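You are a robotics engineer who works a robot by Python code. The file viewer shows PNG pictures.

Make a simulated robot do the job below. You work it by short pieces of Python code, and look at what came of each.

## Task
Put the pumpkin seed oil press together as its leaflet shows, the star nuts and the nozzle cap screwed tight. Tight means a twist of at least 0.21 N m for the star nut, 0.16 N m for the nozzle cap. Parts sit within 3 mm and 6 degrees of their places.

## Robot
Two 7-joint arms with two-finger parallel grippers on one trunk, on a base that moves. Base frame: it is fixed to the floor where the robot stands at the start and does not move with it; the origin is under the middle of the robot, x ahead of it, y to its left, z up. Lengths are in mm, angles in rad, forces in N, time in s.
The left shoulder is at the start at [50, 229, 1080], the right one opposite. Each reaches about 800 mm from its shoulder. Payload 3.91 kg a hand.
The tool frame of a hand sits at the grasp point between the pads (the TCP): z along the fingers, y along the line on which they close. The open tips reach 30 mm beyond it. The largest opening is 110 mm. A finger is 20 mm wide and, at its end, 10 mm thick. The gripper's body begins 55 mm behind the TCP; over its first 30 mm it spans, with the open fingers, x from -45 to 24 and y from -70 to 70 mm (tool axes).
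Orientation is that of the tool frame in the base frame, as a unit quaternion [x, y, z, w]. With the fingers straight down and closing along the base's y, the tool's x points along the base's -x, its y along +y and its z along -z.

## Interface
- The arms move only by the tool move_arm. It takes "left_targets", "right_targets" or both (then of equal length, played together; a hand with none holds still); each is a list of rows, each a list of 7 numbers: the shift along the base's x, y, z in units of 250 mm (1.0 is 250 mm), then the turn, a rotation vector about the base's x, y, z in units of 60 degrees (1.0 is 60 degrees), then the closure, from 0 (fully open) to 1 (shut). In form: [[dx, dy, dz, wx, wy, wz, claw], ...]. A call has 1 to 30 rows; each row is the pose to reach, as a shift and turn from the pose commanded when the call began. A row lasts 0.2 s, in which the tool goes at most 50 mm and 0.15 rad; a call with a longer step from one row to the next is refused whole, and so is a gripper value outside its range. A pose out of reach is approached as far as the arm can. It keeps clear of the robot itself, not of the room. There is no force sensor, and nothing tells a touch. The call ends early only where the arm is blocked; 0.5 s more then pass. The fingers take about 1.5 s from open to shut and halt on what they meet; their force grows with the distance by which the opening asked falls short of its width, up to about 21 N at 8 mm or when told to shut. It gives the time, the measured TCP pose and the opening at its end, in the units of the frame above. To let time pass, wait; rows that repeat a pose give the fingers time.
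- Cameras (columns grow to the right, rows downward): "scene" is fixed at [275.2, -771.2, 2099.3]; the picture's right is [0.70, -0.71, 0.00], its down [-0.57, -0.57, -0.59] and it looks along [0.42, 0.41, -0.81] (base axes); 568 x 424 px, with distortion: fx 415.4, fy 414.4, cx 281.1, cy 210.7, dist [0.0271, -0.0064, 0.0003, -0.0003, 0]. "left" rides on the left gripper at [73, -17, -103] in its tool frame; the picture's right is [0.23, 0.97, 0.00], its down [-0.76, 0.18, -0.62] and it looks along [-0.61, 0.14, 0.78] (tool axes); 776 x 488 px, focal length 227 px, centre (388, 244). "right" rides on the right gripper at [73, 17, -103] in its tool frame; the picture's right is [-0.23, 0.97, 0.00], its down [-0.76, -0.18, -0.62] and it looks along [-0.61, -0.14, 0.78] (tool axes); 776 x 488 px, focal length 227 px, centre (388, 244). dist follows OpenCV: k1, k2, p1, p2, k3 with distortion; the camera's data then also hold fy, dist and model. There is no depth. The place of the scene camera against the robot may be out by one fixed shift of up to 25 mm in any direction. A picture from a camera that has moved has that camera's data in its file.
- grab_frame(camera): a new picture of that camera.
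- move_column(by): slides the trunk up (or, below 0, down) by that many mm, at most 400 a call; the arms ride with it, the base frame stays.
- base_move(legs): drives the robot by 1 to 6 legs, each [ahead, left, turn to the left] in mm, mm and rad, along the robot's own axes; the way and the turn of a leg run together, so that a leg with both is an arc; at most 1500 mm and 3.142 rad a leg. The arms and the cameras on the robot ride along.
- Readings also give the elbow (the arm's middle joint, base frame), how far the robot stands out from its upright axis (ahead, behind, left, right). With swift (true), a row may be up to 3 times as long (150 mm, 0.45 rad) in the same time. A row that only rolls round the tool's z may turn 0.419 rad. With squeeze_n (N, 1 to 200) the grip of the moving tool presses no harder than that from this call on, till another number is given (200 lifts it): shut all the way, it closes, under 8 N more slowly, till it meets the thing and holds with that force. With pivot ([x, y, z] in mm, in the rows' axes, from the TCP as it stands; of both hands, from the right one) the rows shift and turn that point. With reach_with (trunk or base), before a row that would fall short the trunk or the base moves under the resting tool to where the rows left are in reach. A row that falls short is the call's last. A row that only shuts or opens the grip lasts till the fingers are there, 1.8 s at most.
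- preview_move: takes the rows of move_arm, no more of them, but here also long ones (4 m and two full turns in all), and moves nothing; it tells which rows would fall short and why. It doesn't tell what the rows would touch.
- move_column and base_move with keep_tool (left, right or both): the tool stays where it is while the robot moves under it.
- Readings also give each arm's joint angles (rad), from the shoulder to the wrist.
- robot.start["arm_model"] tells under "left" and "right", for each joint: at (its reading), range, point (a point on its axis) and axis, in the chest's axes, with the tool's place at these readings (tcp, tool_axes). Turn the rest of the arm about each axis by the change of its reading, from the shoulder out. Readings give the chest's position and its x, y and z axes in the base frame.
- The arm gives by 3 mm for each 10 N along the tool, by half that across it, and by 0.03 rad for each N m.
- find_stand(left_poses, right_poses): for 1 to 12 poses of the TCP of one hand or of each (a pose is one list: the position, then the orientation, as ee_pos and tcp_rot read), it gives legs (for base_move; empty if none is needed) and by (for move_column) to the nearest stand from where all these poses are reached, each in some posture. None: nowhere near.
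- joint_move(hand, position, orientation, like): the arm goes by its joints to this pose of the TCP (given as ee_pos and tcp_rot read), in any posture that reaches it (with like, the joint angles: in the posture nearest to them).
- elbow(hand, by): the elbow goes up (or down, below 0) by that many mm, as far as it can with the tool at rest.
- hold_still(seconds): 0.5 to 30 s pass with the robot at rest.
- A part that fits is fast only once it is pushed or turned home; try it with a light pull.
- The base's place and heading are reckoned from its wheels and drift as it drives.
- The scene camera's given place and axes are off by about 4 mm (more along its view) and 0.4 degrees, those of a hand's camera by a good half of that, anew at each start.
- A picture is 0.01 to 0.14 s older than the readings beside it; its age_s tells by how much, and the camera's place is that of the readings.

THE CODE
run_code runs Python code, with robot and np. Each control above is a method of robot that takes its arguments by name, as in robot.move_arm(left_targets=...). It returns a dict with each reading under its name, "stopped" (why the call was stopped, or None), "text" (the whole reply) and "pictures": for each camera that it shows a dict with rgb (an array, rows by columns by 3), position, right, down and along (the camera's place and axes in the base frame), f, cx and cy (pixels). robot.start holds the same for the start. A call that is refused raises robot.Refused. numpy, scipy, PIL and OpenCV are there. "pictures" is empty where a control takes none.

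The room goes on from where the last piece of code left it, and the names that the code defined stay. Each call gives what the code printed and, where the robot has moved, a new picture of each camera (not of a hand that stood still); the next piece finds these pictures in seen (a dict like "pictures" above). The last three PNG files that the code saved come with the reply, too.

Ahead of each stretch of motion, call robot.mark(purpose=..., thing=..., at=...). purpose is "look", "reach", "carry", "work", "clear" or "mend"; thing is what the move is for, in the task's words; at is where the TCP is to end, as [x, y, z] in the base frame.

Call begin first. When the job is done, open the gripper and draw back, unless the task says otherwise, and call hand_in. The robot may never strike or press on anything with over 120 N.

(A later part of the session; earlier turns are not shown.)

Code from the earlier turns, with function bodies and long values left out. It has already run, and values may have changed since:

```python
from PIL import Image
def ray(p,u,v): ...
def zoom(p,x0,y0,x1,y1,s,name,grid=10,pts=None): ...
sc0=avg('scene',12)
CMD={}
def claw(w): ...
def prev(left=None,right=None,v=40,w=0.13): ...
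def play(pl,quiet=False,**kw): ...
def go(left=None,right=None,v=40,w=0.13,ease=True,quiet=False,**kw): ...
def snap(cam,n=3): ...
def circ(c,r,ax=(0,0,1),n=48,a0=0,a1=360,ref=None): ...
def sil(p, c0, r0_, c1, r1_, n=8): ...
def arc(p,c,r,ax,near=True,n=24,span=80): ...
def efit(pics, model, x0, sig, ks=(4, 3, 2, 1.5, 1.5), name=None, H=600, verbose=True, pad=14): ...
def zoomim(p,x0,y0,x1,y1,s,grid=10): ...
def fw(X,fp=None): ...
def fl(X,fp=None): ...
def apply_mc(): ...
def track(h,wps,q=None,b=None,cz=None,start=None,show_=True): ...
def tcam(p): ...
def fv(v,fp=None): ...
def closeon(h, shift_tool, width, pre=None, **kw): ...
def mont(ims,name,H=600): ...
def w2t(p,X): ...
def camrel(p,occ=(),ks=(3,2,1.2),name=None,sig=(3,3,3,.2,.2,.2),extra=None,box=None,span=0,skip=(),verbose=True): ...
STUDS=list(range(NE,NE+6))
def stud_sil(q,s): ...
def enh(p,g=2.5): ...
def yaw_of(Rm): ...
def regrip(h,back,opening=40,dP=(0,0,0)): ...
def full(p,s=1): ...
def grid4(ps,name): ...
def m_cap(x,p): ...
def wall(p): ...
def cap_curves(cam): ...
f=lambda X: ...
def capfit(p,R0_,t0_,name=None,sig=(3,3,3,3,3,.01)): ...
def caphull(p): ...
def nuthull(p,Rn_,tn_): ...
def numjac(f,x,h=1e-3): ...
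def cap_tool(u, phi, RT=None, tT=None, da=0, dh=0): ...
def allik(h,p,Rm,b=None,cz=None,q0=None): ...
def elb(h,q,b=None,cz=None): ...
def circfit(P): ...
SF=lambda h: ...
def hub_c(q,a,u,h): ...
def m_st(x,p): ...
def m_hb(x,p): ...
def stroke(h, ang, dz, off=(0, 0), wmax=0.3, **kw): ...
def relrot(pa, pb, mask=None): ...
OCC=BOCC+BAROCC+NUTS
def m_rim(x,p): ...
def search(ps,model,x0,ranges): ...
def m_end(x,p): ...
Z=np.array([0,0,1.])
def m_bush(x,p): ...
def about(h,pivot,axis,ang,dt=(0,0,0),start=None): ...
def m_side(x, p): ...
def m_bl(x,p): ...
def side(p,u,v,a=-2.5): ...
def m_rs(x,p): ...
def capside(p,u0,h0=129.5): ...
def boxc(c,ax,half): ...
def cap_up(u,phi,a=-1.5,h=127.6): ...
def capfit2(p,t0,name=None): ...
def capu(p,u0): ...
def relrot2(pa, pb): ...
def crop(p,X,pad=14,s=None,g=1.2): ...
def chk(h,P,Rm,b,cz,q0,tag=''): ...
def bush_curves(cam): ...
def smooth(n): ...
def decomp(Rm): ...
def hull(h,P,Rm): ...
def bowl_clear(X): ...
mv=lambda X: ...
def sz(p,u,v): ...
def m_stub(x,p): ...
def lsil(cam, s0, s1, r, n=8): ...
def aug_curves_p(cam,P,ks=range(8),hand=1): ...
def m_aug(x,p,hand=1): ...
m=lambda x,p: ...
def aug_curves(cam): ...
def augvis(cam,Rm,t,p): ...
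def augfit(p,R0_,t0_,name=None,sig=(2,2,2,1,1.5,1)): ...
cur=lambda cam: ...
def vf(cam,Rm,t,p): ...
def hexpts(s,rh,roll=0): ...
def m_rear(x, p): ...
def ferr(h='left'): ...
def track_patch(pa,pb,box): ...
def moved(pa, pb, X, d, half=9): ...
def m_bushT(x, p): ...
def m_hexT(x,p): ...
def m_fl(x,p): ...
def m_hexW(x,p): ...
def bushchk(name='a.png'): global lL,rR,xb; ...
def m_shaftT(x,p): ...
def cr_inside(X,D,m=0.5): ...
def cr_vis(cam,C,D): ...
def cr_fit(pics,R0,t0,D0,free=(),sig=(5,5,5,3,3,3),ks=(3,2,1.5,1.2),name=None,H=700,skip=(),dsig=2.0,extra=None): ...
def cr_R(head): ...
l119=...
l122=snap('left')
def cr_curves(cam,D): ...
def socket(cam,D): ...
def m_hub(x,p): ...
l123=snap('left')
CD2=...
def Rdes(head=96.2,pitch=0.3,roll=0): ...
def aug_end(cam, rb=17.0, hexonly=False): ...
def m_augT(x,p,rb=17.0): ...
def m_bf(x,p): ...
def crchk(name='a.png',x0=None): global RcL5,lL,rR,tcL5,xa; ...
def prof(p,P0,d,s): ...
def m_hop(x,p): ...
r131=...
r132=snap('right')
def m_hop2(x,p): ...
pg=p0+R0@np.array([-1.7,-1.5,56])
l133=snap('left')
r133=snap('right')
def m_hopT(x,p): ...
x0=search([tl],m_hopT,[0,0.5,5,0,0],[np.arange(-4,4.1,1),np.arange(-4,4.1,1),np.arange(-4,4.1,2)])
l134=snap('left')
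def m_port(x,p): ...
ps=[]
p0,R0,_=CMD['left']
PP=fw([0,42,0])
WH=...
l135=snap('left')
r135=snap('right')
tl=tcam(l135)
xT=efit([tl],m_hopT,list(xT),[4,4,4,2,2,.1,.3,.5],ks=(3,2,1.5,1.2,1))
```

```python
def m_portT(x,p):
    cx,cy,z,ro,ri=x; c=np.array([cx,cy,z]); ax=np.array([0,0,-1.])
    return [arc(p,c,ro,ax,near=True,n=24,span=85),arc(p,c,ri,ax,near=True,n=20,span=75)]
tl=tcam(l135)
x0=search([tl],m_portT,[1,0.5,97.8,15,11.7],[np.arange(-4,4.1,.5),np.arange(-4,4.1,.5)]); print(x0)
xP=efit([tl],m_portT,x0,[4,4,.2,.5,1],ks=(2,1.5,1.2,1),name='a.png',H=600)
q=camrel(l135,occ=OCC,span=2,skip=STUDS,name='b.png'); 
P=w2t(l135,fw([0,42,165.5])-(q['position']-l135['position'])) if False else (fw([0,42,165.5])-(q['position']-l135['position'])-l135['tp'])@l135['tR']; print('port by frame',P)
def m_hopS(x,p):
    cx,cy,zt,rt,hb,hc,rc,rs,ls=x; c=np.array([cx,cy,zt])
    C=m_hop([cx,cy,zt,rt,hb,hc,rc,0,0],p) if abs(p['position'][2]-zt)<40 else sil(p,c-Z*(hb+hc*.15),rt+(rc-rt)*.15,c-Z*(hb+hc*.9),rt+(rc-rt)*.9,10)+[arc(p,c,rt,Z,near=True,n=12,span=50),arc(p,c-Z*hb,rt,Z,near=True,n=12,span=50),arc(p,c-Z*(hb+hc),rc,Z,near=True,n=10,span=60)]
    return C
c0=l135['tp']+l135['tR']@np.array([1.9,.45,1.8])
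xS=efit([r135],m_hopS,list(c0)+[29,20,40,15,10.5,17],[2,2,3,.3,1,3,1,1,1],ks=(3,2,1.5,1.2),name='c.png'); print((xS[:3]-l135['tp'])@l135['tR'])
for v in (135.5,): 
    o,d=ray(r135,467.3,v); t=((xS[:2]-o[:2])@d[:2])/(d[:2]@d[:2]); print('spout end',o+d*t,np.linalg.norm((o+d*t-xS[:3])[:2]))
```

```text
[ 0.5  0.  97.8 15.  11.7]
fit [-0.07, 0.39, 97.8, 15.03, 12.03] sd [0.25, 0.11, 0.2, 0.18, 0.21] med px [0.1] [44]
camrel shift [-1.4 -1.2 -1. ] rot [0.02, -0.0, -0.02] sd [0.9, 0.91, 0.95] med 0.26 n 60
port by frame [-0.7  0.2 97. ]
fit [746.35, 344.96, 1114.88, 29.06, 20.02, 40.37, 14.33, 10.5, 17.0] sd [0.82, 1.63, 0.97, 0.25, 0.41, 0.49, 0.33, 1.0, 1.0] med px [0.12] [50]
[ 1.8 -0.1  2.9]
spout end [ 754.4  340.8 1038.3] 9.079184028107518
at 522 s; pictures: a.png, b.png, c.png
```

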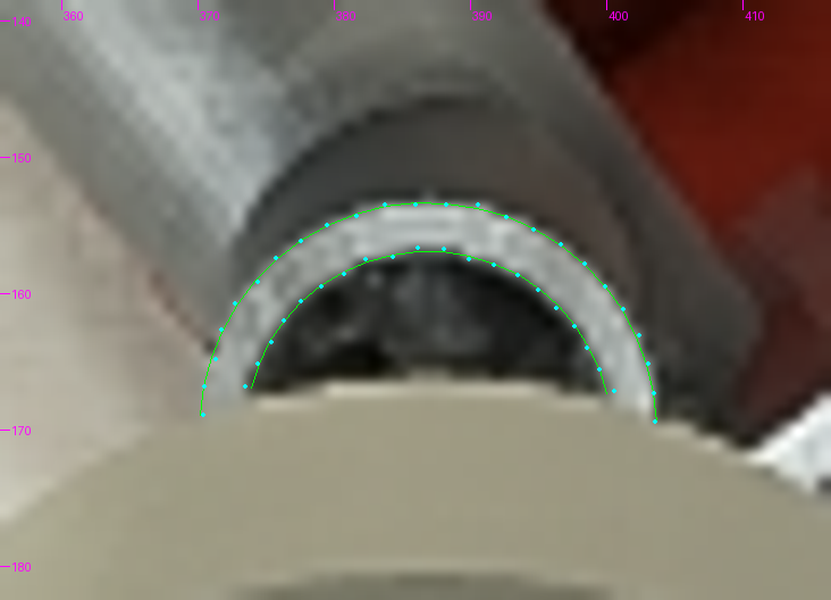

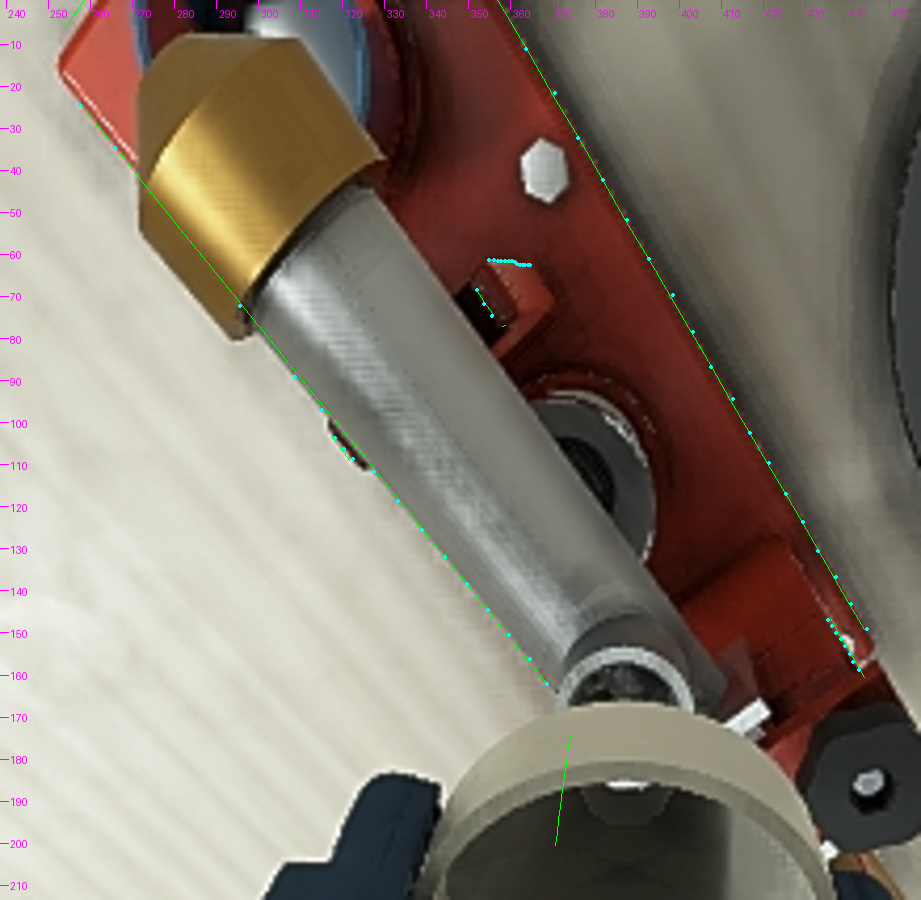

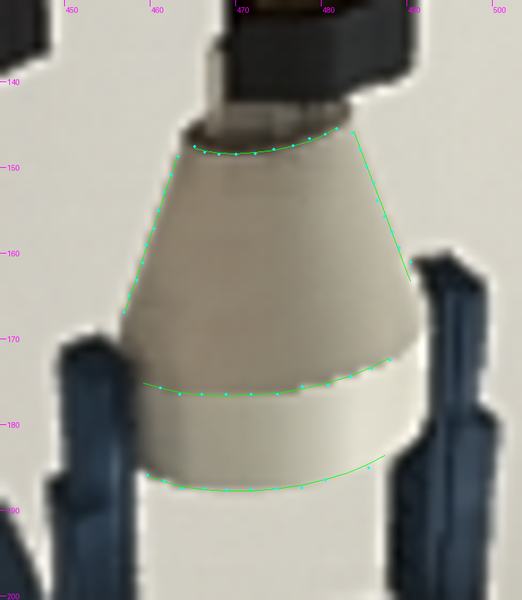

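```python
p0,R0,_=CMD['left']; p1=p0+R0@np.array([-1.7,-0.1,10]); p2=p0+R0@np.array([-1.7,-0.1,22])
robot.mark(purpose='carry',thing='hopper',at=(p0+R0@np.array([-1.7,-0.1,35])).tolist())
go(left=[(p1,R0,1.0,6),(p2,R0,1.0,4)])
def hopchk(z):
    global lL,rR,xT,xP
    lL=snap('left'); rR=snap('right'); apply_mc(); tl=tcam(lL)
    xT=efit([tl],m_hopT,list(xT),[4,4,4,2,2,.1,.3,.5],ks=(3,2,1.5,1.2,1))
    q=camrel(lL,occ=OCC,span=2,skip=STUDS); print('port by frame',(fw([0,42,165.5])-(q['position']-lL['position'])-lL['tp'])@lL['tR'],'ferr',ferr())
    mont([zoomim(enh(lL,1.3),330,130,450,275,6),zoomim(enh(rR,1.2),420,100,520,200,8)],'a.png',850)
hopchk(75); l136,r136=lL,rR
```

```text
t 523.0 stopped None base [240.0, -4.5, -0.48] chest z 1183.3
  left [ 743.3  343.5 1095.6] err [1.4 2.5 0.6] 0.4deg w 57.4 elbow [492.3, 472.2, 1184.2] q [1.642, 1.784, -1.292, 1.843, -1.494, 1.913, 1.335]
  right [654.2  51.  994.9] err [ 2.2 -1.  -0.1] 0.2deg w 50.4 elbow [377.6, -352.2, 974.1] q [0.836, 0.126, -1.499, 1.78, -0.353, -0.29, 1.185]
fit [0.86, 0.67, 3.3, 0.05, -0.0, 29.51, 26.99, 19.8] sd [0.28, 0.11, 0.44, 0.35, 0.3, 0.1, 0.12, 0.29] med px [0.12] [70]
camrel shift [-0.1 -1.1 -1.2] rot [0.0, 0.04, -0.1] sd [0.79, 0.79, 1.02] med 0.17 n 51
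port by frame [-0.6  0.5 74.6] ferr [1.7 2.4 0.6]
at 523 s; pictures: scene, right, left, a.png
```

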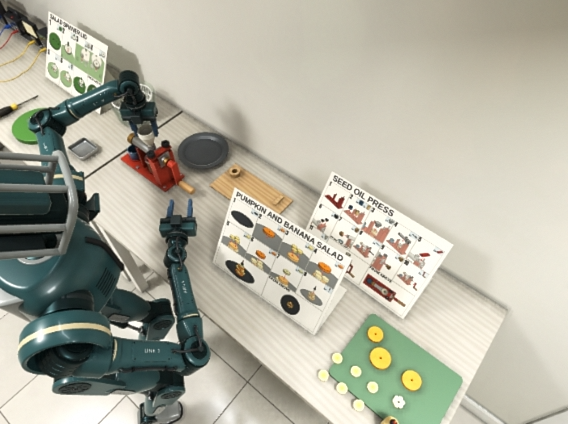

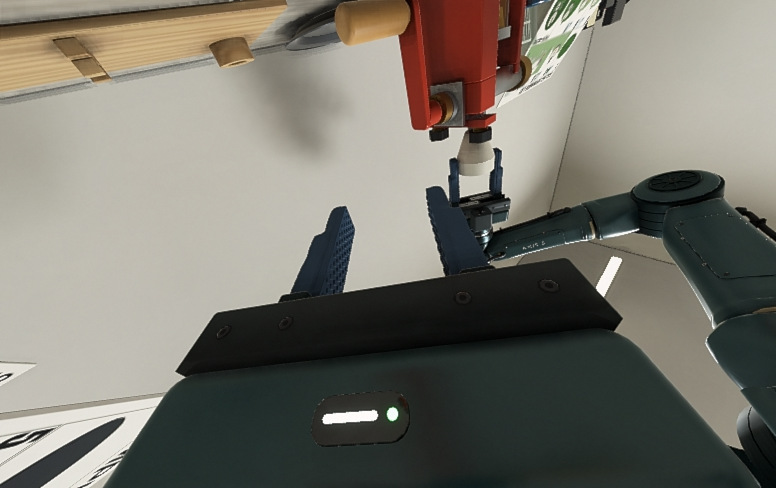

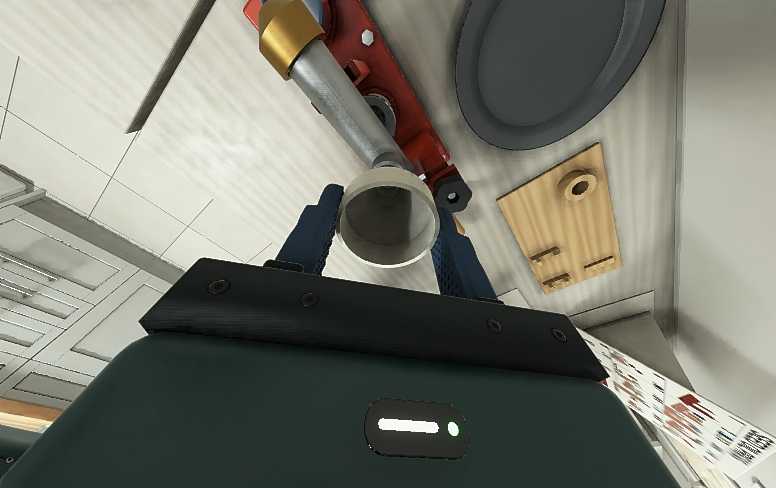

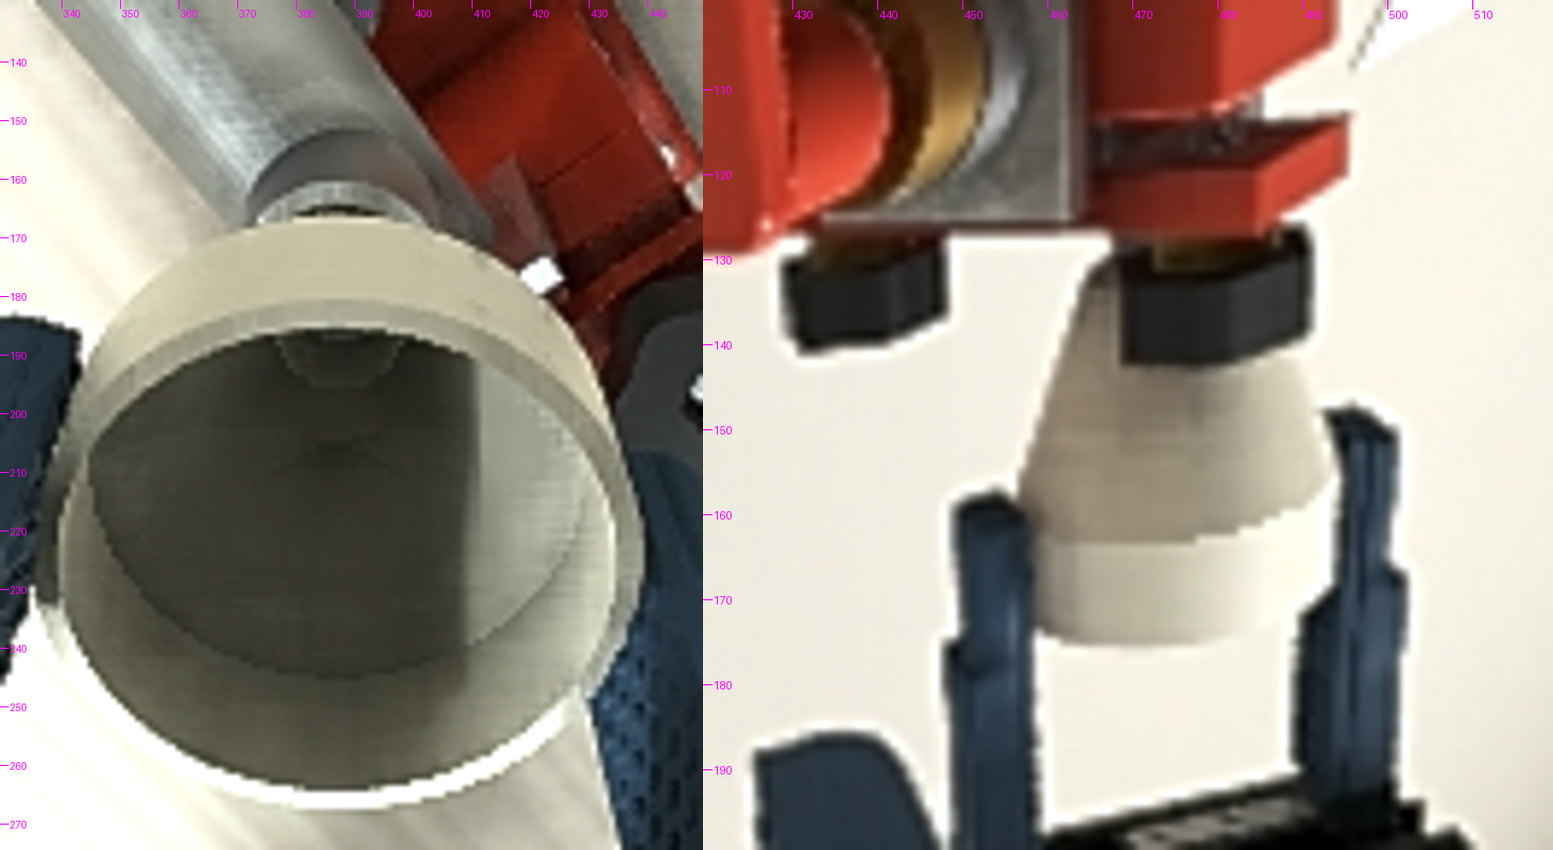

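```python
def m_portT2(x,p):
    cx,cy,z=x; c=np.array([cx,cy,z]); ax=np.array([0,0,-1.])
    return [arc(p,c,15.03,ax,near=True,n=20,span=48),arc(p,c,12.03,ax,near=True,n=8,span=22)]
xP2=efit([tcam(l136)],m_portT2,[0.8,0.4,75.4],[3,3,.2],ks=(2,1.5,1.2,1),name='a.png',H=500)
```

```text
fit [1.48, 0.63, 75.4] sd [0.12, 0.18, 0.2] med px [0.1] [26]
at 523 s; pictures: a.png
```

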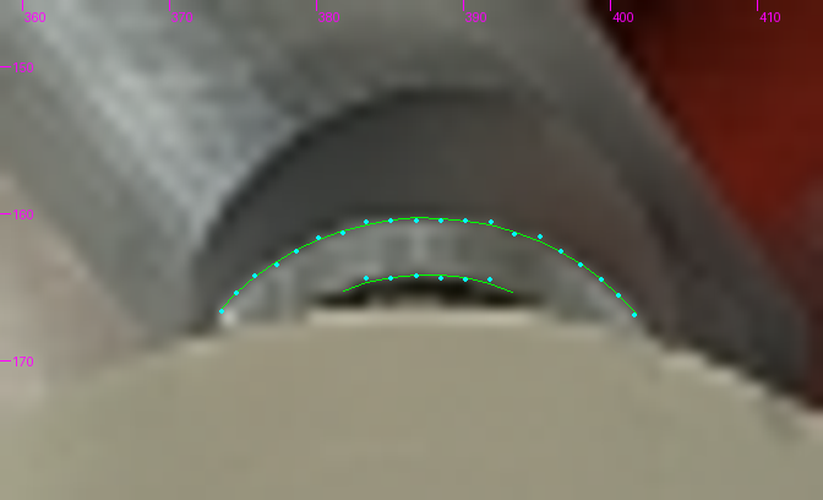

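```python
p0,R0,_=CMD['left']; p1=p0+R0@np.array([-0.2,0.1,11]); p2=p0+R0@np.array([-0.2,0.1,16.5])
go(left=[(p1,R0,1.0,4),(p2,R0,1.0,2.2)])
hopchk(62); l137,r137=lL,rR
```

```text
t 524.7 stopped None base [240.0, -4.5, -0.48] chest z 1183.4
  left [ 743.3  341.4 1083.1] err [1.5 0.7 4.6] 0.5deg w 57.4 elbow [490.1, 474.0, 1185.7] q [1.621, 1.799, -1.316, 1.861, -1.503, 1.866, 1.333]
  right [653.8  50.8 995.1] err [ 1.8 -1.2  0.1] 0.2deg w 50.4 elbow [377.6, -352.2, 974.1] q [0.836, 0.126, -1.499, 1.778, -0.353, -0.29, 1.185]
fit [0.88, 0.67, 3.21, -0.14, -0.08, 29.51, 26.97, 19.8] sd [0.28, 0.11, 0.45, 0.34, 0.3, 0.1, 0.12, 0.29] med px [0.1] [68]
camrel shift [-0.2 -1.7 -0.8] rot [-0.01, 0.01, -0.06] sd [0.74, 0.78, 0.94] med 0.17 n 54
port by frame [ 1.1 -1.6 62.5] ferr [1.6 0.5 4.6]
at 525 s; pictures: scene, right, left, a.png
```

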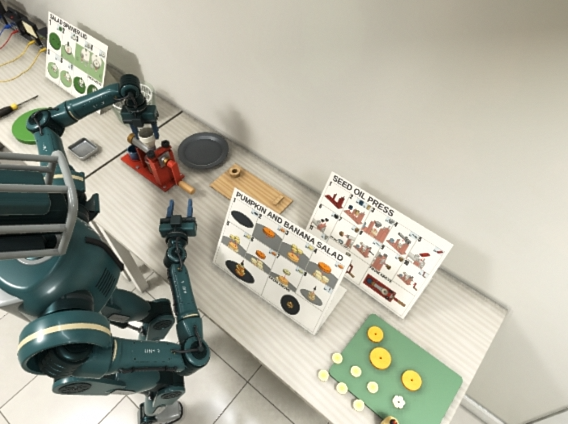

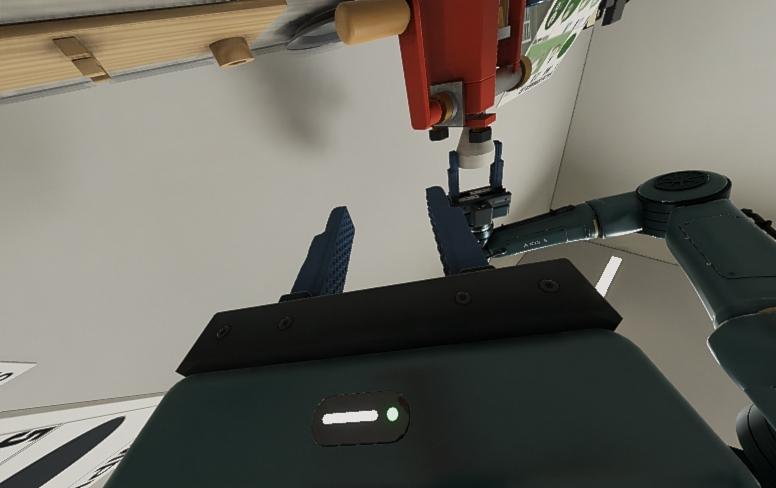

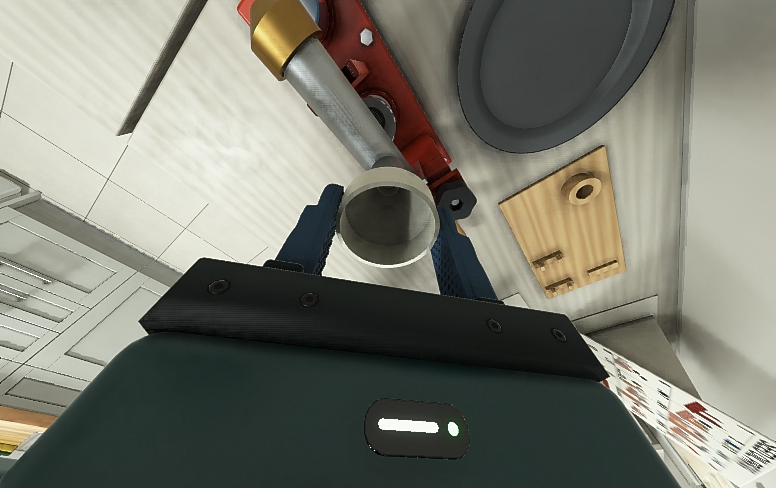

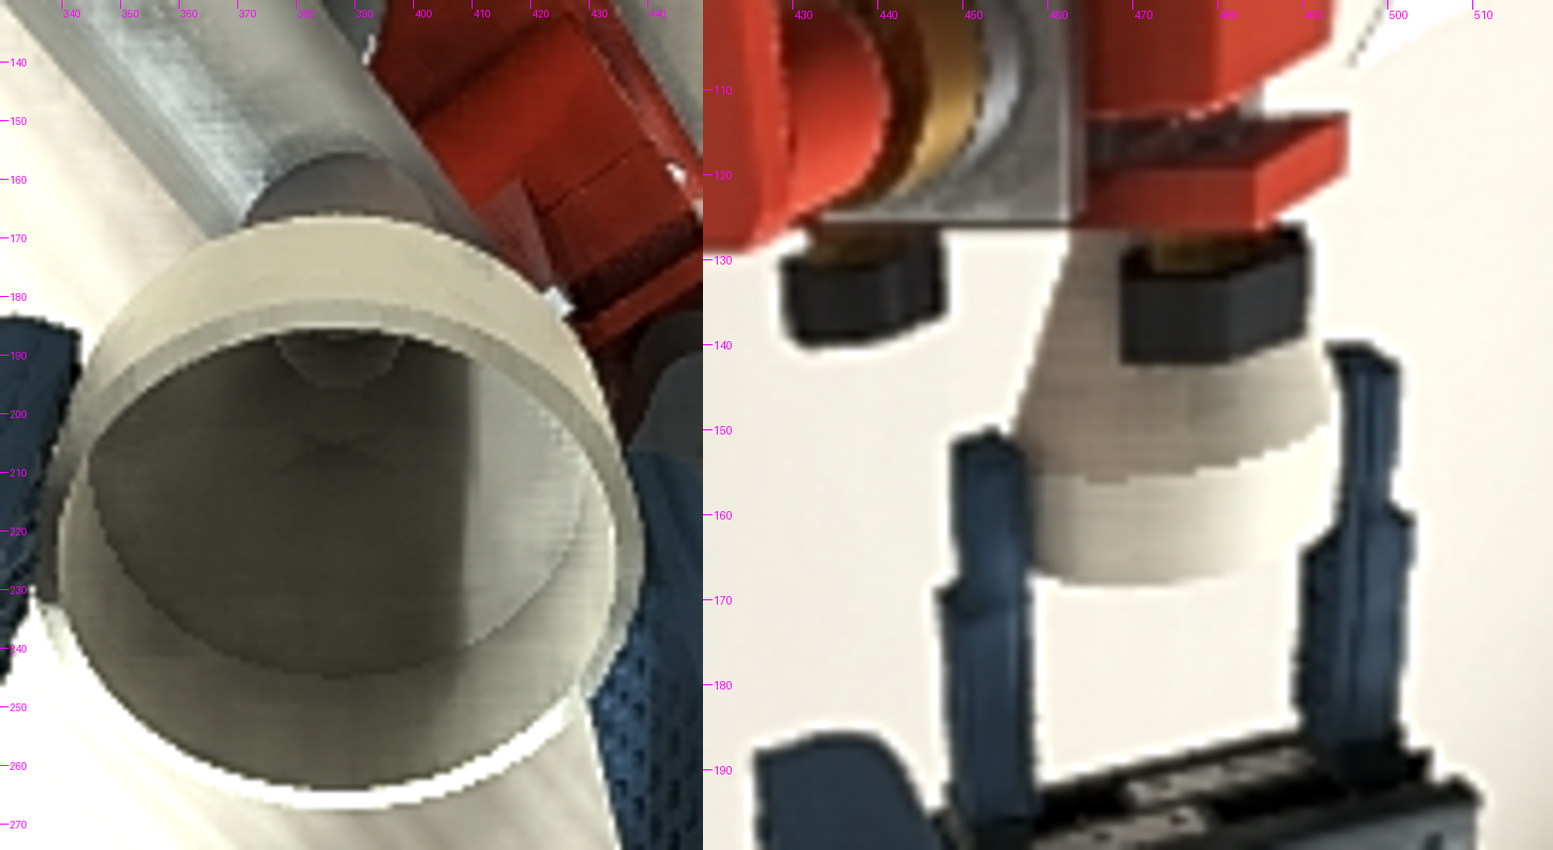

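```python
p0,R0,_=CMD['left']; p1=p0+Z*3.5
robot.mark(purpose='clear',thing='hopper',at=(p1+Z*48).tolist())
r=prev(left=[(p1+Z*48,R0,claw(78))])
play({'left':[(p1,R0,1.0),(p1,R0,claw(78))]})
go(left=[(p1+Z*48,R0,claw(80))],v=24)
l138=snap('left'); r138=snap('right'); s138=snap('scene'); apply_mc()
Image.fromarray(np.clip(l138['rgb'],0,255).astype(np.uint8)).resize((1552,976),Image.BICUBIC).save('a.png')
mont([zoomim(enh(r138,1.2),330,0,540,200,5),zoomim(s138,110,110,210,205,10)],'b.png',900)
```

```text
3 rows: every row is in reach
t 525.4 stopped None base [239.9, -4.6, -0.48] chest z 1183.1
  left [ 741.7  342.6 1082.3] err [-0.1  1.9  0.3] 0.1deg w 78.1 elbow [483.6, 472.8, 1184.5] q [1.62, 1.799, -1.316, 1.859, -1.496, 1.866, 1.333]
  right [654.1  50.9 995. ] err [ 2.1 -1.1  0. ] 0.1deg w 50.4 elbow [377.6, -352.2, 974.1] q [0.838, 0.126, -1.499, 1.78, -0.351, -0.291, 1.185]
t 526.8 stopped None base [240.0, -4.5, -0.48] chest z 1183.3
  left [ 744.7  340.6 1130.7] err [ 2.9 -0.1  0.7] 0.0deg w 79.6 elbow [507.0, 466.5, 1186.4] q [1.653, 1.733, -1.187, 1.794, -1.475, 2.028, 1.346]
  right [654.1  51.  994.9] err [ 2.1 -1.  -0.1] 0.1deg w 50.4 elbow [377.6, -352.2, 974.1] q [0.836, 0.126, -1.499, 1.78, -0.353, -0.29, 1.185]
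at 527 s; pictures: scene, right, left, a.png, b.png
```

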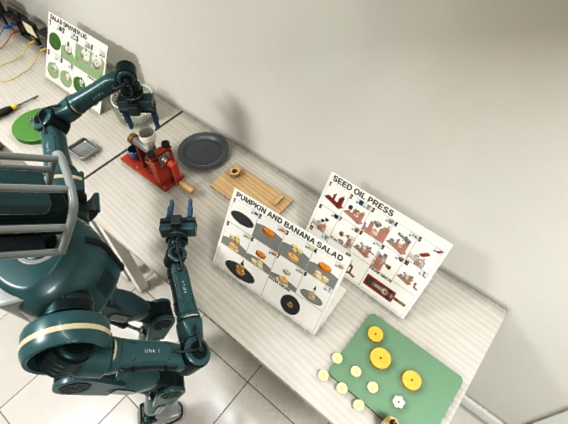

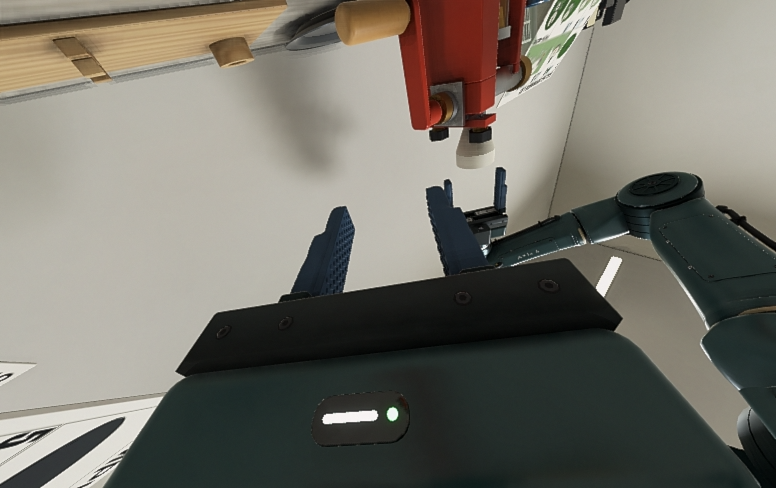

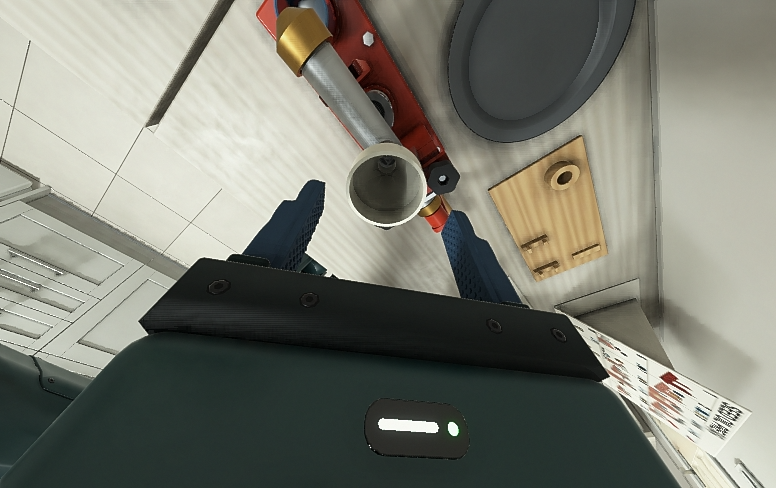

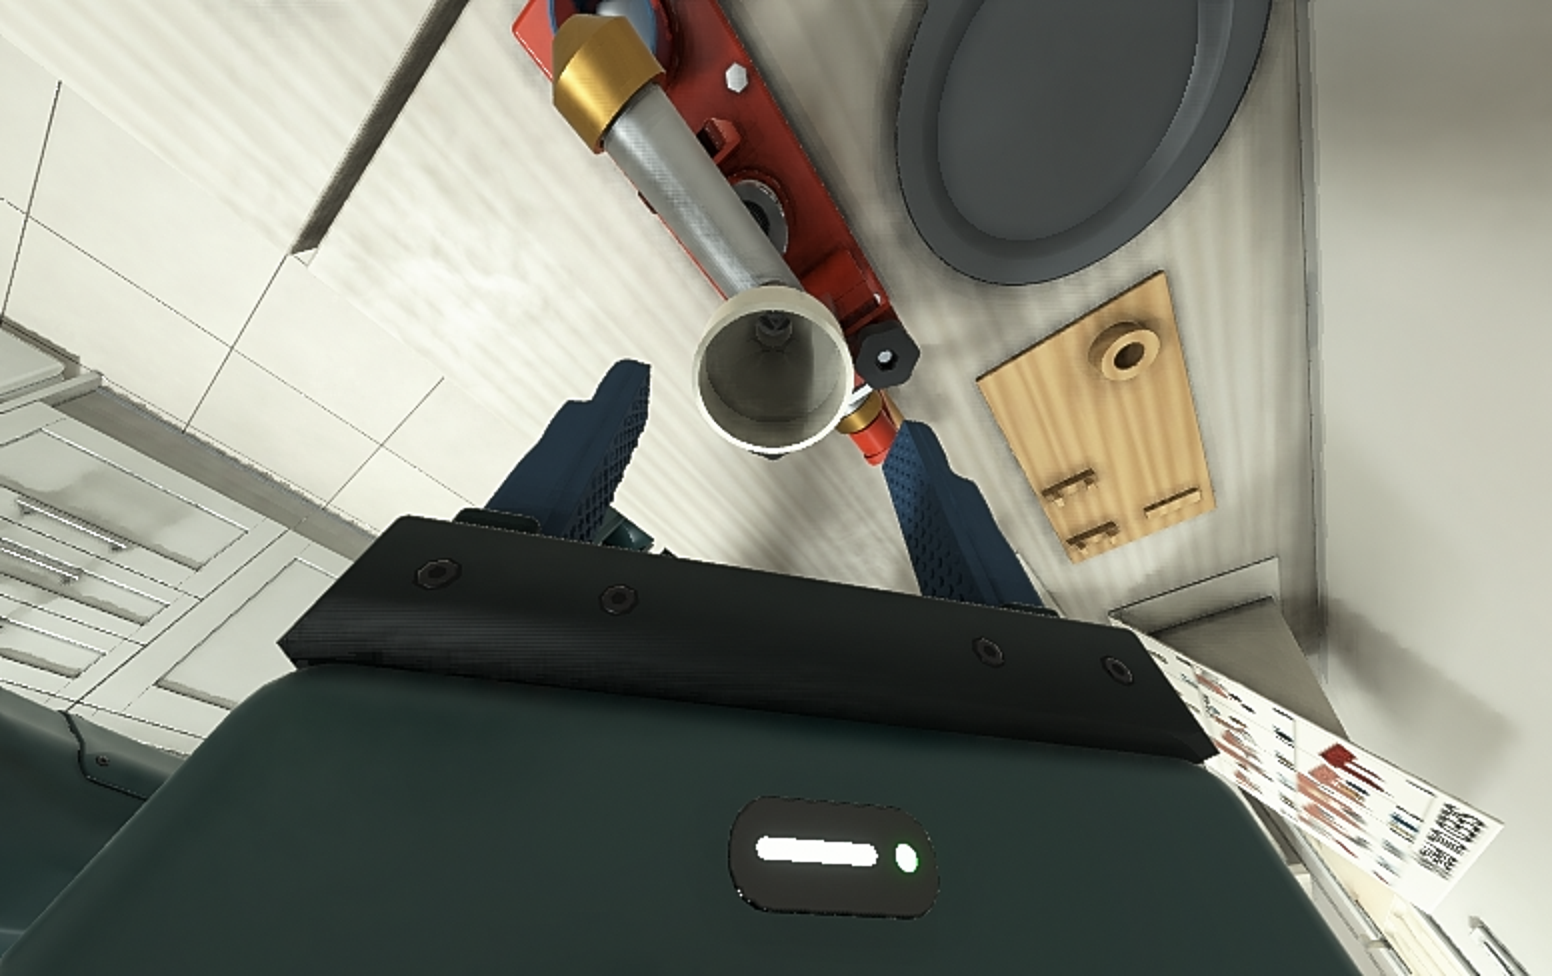

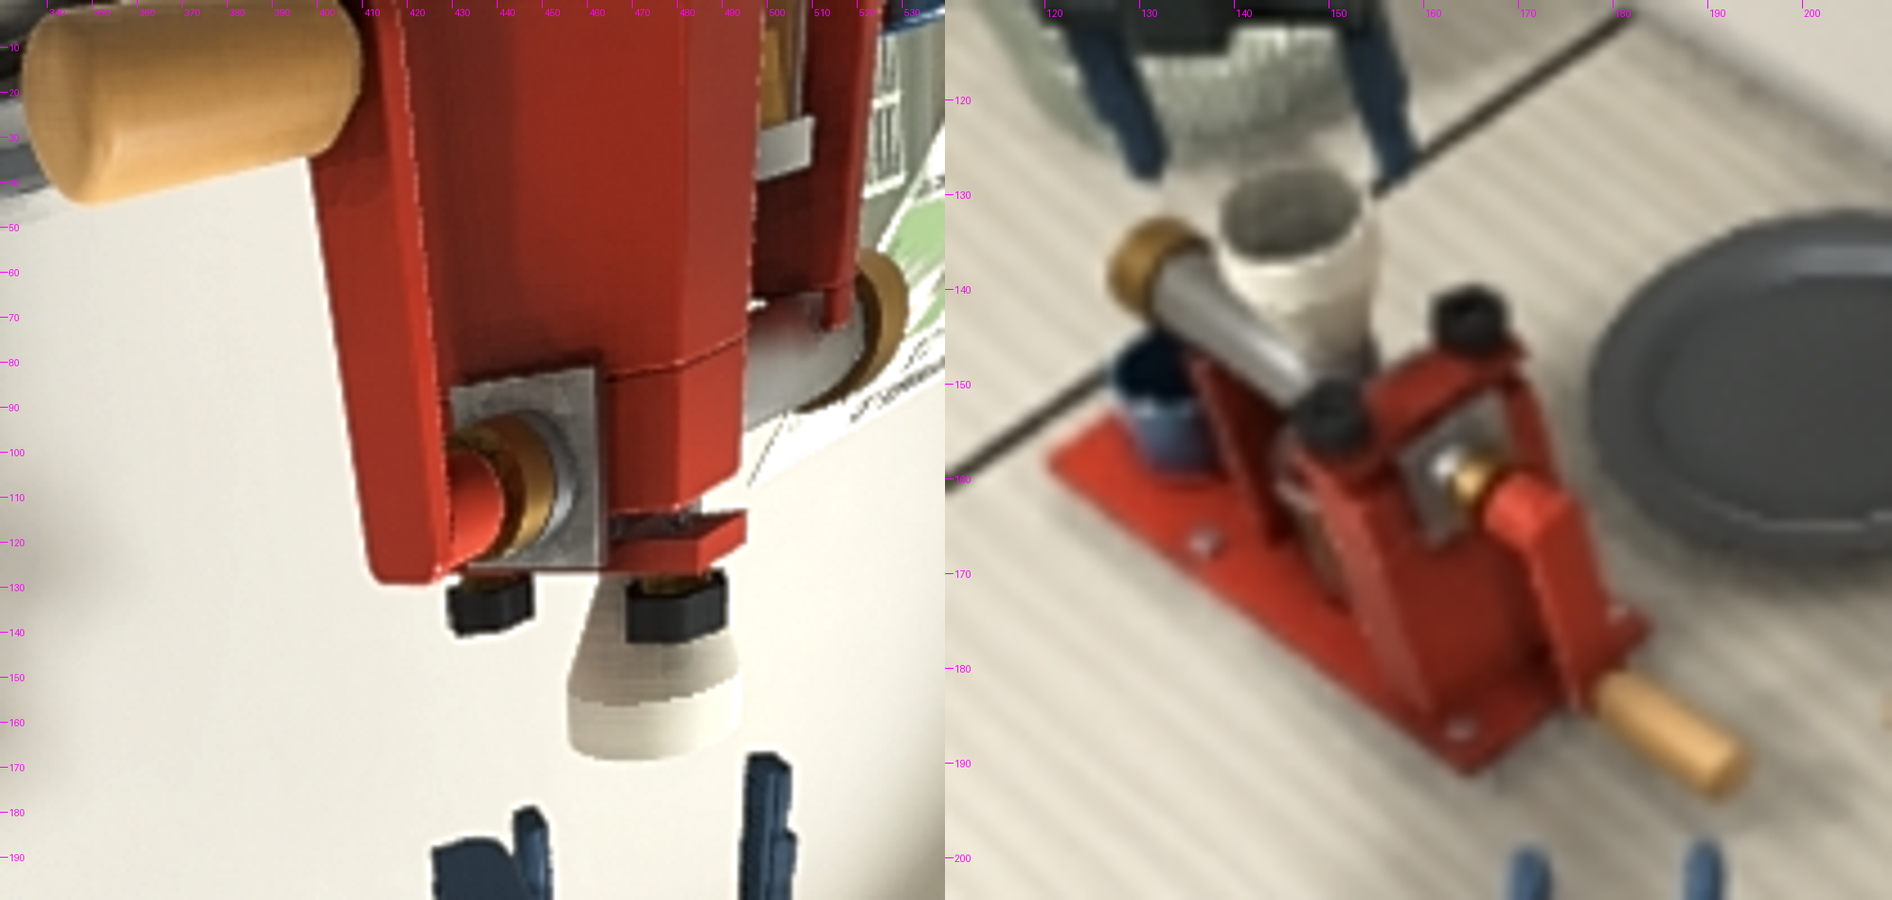

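```python
for nm,bx in (('arm top',(405,118,424,134)),('handle end',(332,4,360,48)),('hub',(431,98,446,124)),('bush',(443,92,456,122)),('plate',(455,76,468,90)),('nut',(428,128,450,143))):
    print(nm,[track_patch(r132,p,bx).round(2).tolist() for p in (r133,r135,r136,r137,r138)])
print('r131->r132 handle',track_patch(r131,r132,(332,4,360,48)).round(2).tolist(),'plate',track_patch(r131,r132,(455,76,468,90)).round(2).tolist())
Fm=np.array([fv([1,0,0]),fv([0,1,0]),Z]).T
CD3=dict(CD2)
R0_=Rdes(96.5,0.5,0); t0_=fw([1.2,-68,127])
for p in (r132,r138):
    Rw_,tw_,_=cr_fit([p],R0_,t0_,CD3,sig=(1,3,3,2,2,2),ks=(4,3,2,1.5,1.2),skip=(7,),name='a.png',H=800)
    print(fl(tw_),'e1',(Rw_[:,0]@Fm).round(3).tolist(),'e2',(Rw_[:,1]@Fm).round(3).tolist())
q=camrel(l138,occ=OCC,span=2,skip=STUDS)
c=fw([0,42,225.7]); x0=search([q],m_hop2,list(c)+[0,0,29.4,26.8,20],[np.arange(-3,3.1,1),np.arange(-3,3.1,1),np.arange(-2,2.1,2)])
xh3=efit([q],m_hop2,x0,[4,4,4,3,3,.1,.3,.3],ks=(2,1.5,1.2,1),name='b.png'); print('hopper rim',fl(xh3[:3]),'tilt',xh3[3:5])
```

```text
arm top [[0.17000000178813934, 0.03999999910593033], [0.07000000029802322, 0.009999999776482582], [0.15000000596046448, 0.09000000357627869], [-0.0, -0.12999999523162842], [0.14000000059604645, -0.0]]
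handle end [[0.2199999988079071, 0.1899999976158142], [0.009999999776482582, -0.5], [0.20000000298023224, -0.3799999952316284], [0.09000000357627869, -0.8799999952316284], [0.1899999976158142, -0.4399999976158142]]
hub [[0.20000000298023224, 0.12999999523162842], [0.029999999329447746, 0.07000000029802322], [0.2199999988079071, 0.05000000074505806], [-0.029999999329447746, -0.23000000417232513], [0.20999999344348907, -0.07000000029802322]]
bush [[0.11999999731779099, 0.029999999329447746], [-0.009999999776482582, 0.07999999821186066], [0.10000000149011612, 0.18000000715255737], [-0.12999999523162842, -0.10000000149011612], [0.05999999865889549, 0.10999999940395355]]
plate [[0.09000000357627869, 0.05000000074505806], [0.05000000074505806, -0.019999999552965164], [0.10999999940395355, 0.009999999776482582], [0.05000000074505806, -0.15000000596046448], [0.09000000357627869, 0.0]]
nut [[0.07999999821186066, 0.009999999776482582], [0.019999999552965164, 0.009999999776482582], [0.07999999821186066, 0.07999999821186066], [-0.019999999552965164, -0.18000000715255737], [0.07000000029802322, 0.0]]
r131->r132 handle [-0.10999999940395355, 0.33000001311302185] plate [0.05000000074505806, -0.05000000074505806]
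t [756.47, 233.57, 980.81] d [0.67, 0.49, -1.31, 0.3, -1.04, 0.54] sd [0.43, 0.13, 0.41, 0.31, 0.47, 0.2] {} med [0.14] [86]
[  2.5 -67.3 126.5] e1 [-0.032, 0.999, -0.001] e2 [-0.005, -0.001, -1.0]
t [756.5, 233.91, 980.83] d [1.0, 0.48, -1.38, -0.04, -1.46, 0.39] sd [0.43, 0.13, 0.41, 0.31, 0.41, 0.19] {} med [0.18] [89]
[  2.6 -67.  126.5] e1 [-0.039, 0.999, 0.002] e2 [0.001, 0.002, -1.0]
camrel shift [-1.4 -1.6 -0.4] rot [0.04, 0.08, 0.06] sd [0.86, 0.92, 0.95] med 0.16 n 59
fit [742.14, 340.97, 1078.93, 0.43, -0.02, 29.4, 26.77, 19.96] sd [0.16, 0.22, 0.57, 0.36, 0.37, 0.09, 0.11, 0.26] med px [0.14] [98]
hopper rim [ -1.1  41.  224.6] tilt [ 0.4 -0. ]
at 527 s; pictures: a.png, b.png
```

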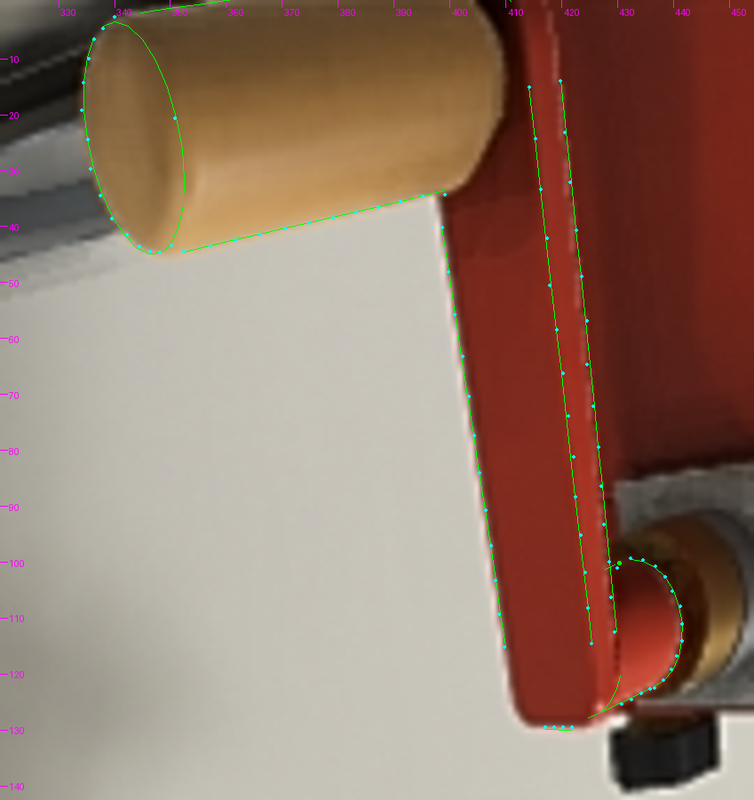

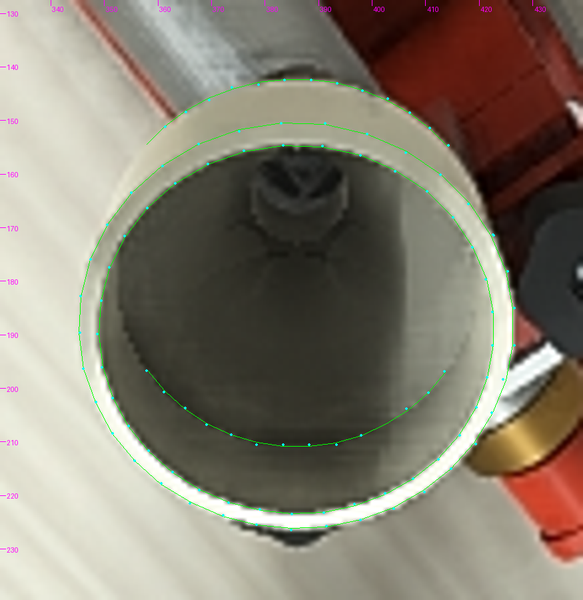

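```python
p0,R0,_=CMD['left']; pr,Rr,_=CMD['right']
WL=[(p0+np.array([-70,-8,0]),R0,claw(80)),(np.array([615,318,1115.]),R0,claw(80))]
WR=[(pr+np.array([-52,-58,15]),Rr,claw(70))]
r=prev(left=WL,right=WR)
if 'short' not in r['text']:
    robot.mark(purpose='clear',thing='pumpkin seed oil press',at=WL[-1][0].tolist())
    go(left=WL,right=WR,v=32)
    l139=snap('left'); r139=snap('right'); s139=snap('scene'); apply_mc()
    a=Image.fromarray(np.clip(sc0['rgb'],0,255).astype(np.uint8)).resize((994,742),Image.BICUBIC); b=Image.fromarray(np.clip(s139['rgb'],0,255).astype(np.uint8)).resize((994,742),Image.BICUBIC)
    mont([a,b],'a.png',700)
    mont([zoomim(enh(r139,1.2),330,0,540,200,5),zoomim(s139,110,110,210,205,10)],'b.png',900)
    Image.fromarray(np.clip(l139['rgb'],0,255).astype(np.uint8)).resize((1552,976),Image.BICUBIC).save('c.png')
```

```text
6 rows: every row is in reach
t 528.7 stopped None base [240.0, -4.5, -0.48] chest z 1180.8
  left [ 616.1  319.7 1115.6] err [1.1 1.7 0.6] 0.1deg w 79.6 elbow [365.0, 478.1, 1256.0] q [1.196, 2.239, -0.885, 2.276, -1.145, 1.703, 1.41]
  right [ 602.7   -6.2 1009.1] err [ 2.7 -0.2 -0.9] 0.2deg w 69.6 elbow [335.8, -415.0, 986.1] q [0.848, 0.368, -1.506, 2.061, -0.316, -0.337, 1.176]
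at 529 s; pictures: scene, right, left, a.png, b.png, c.png
```

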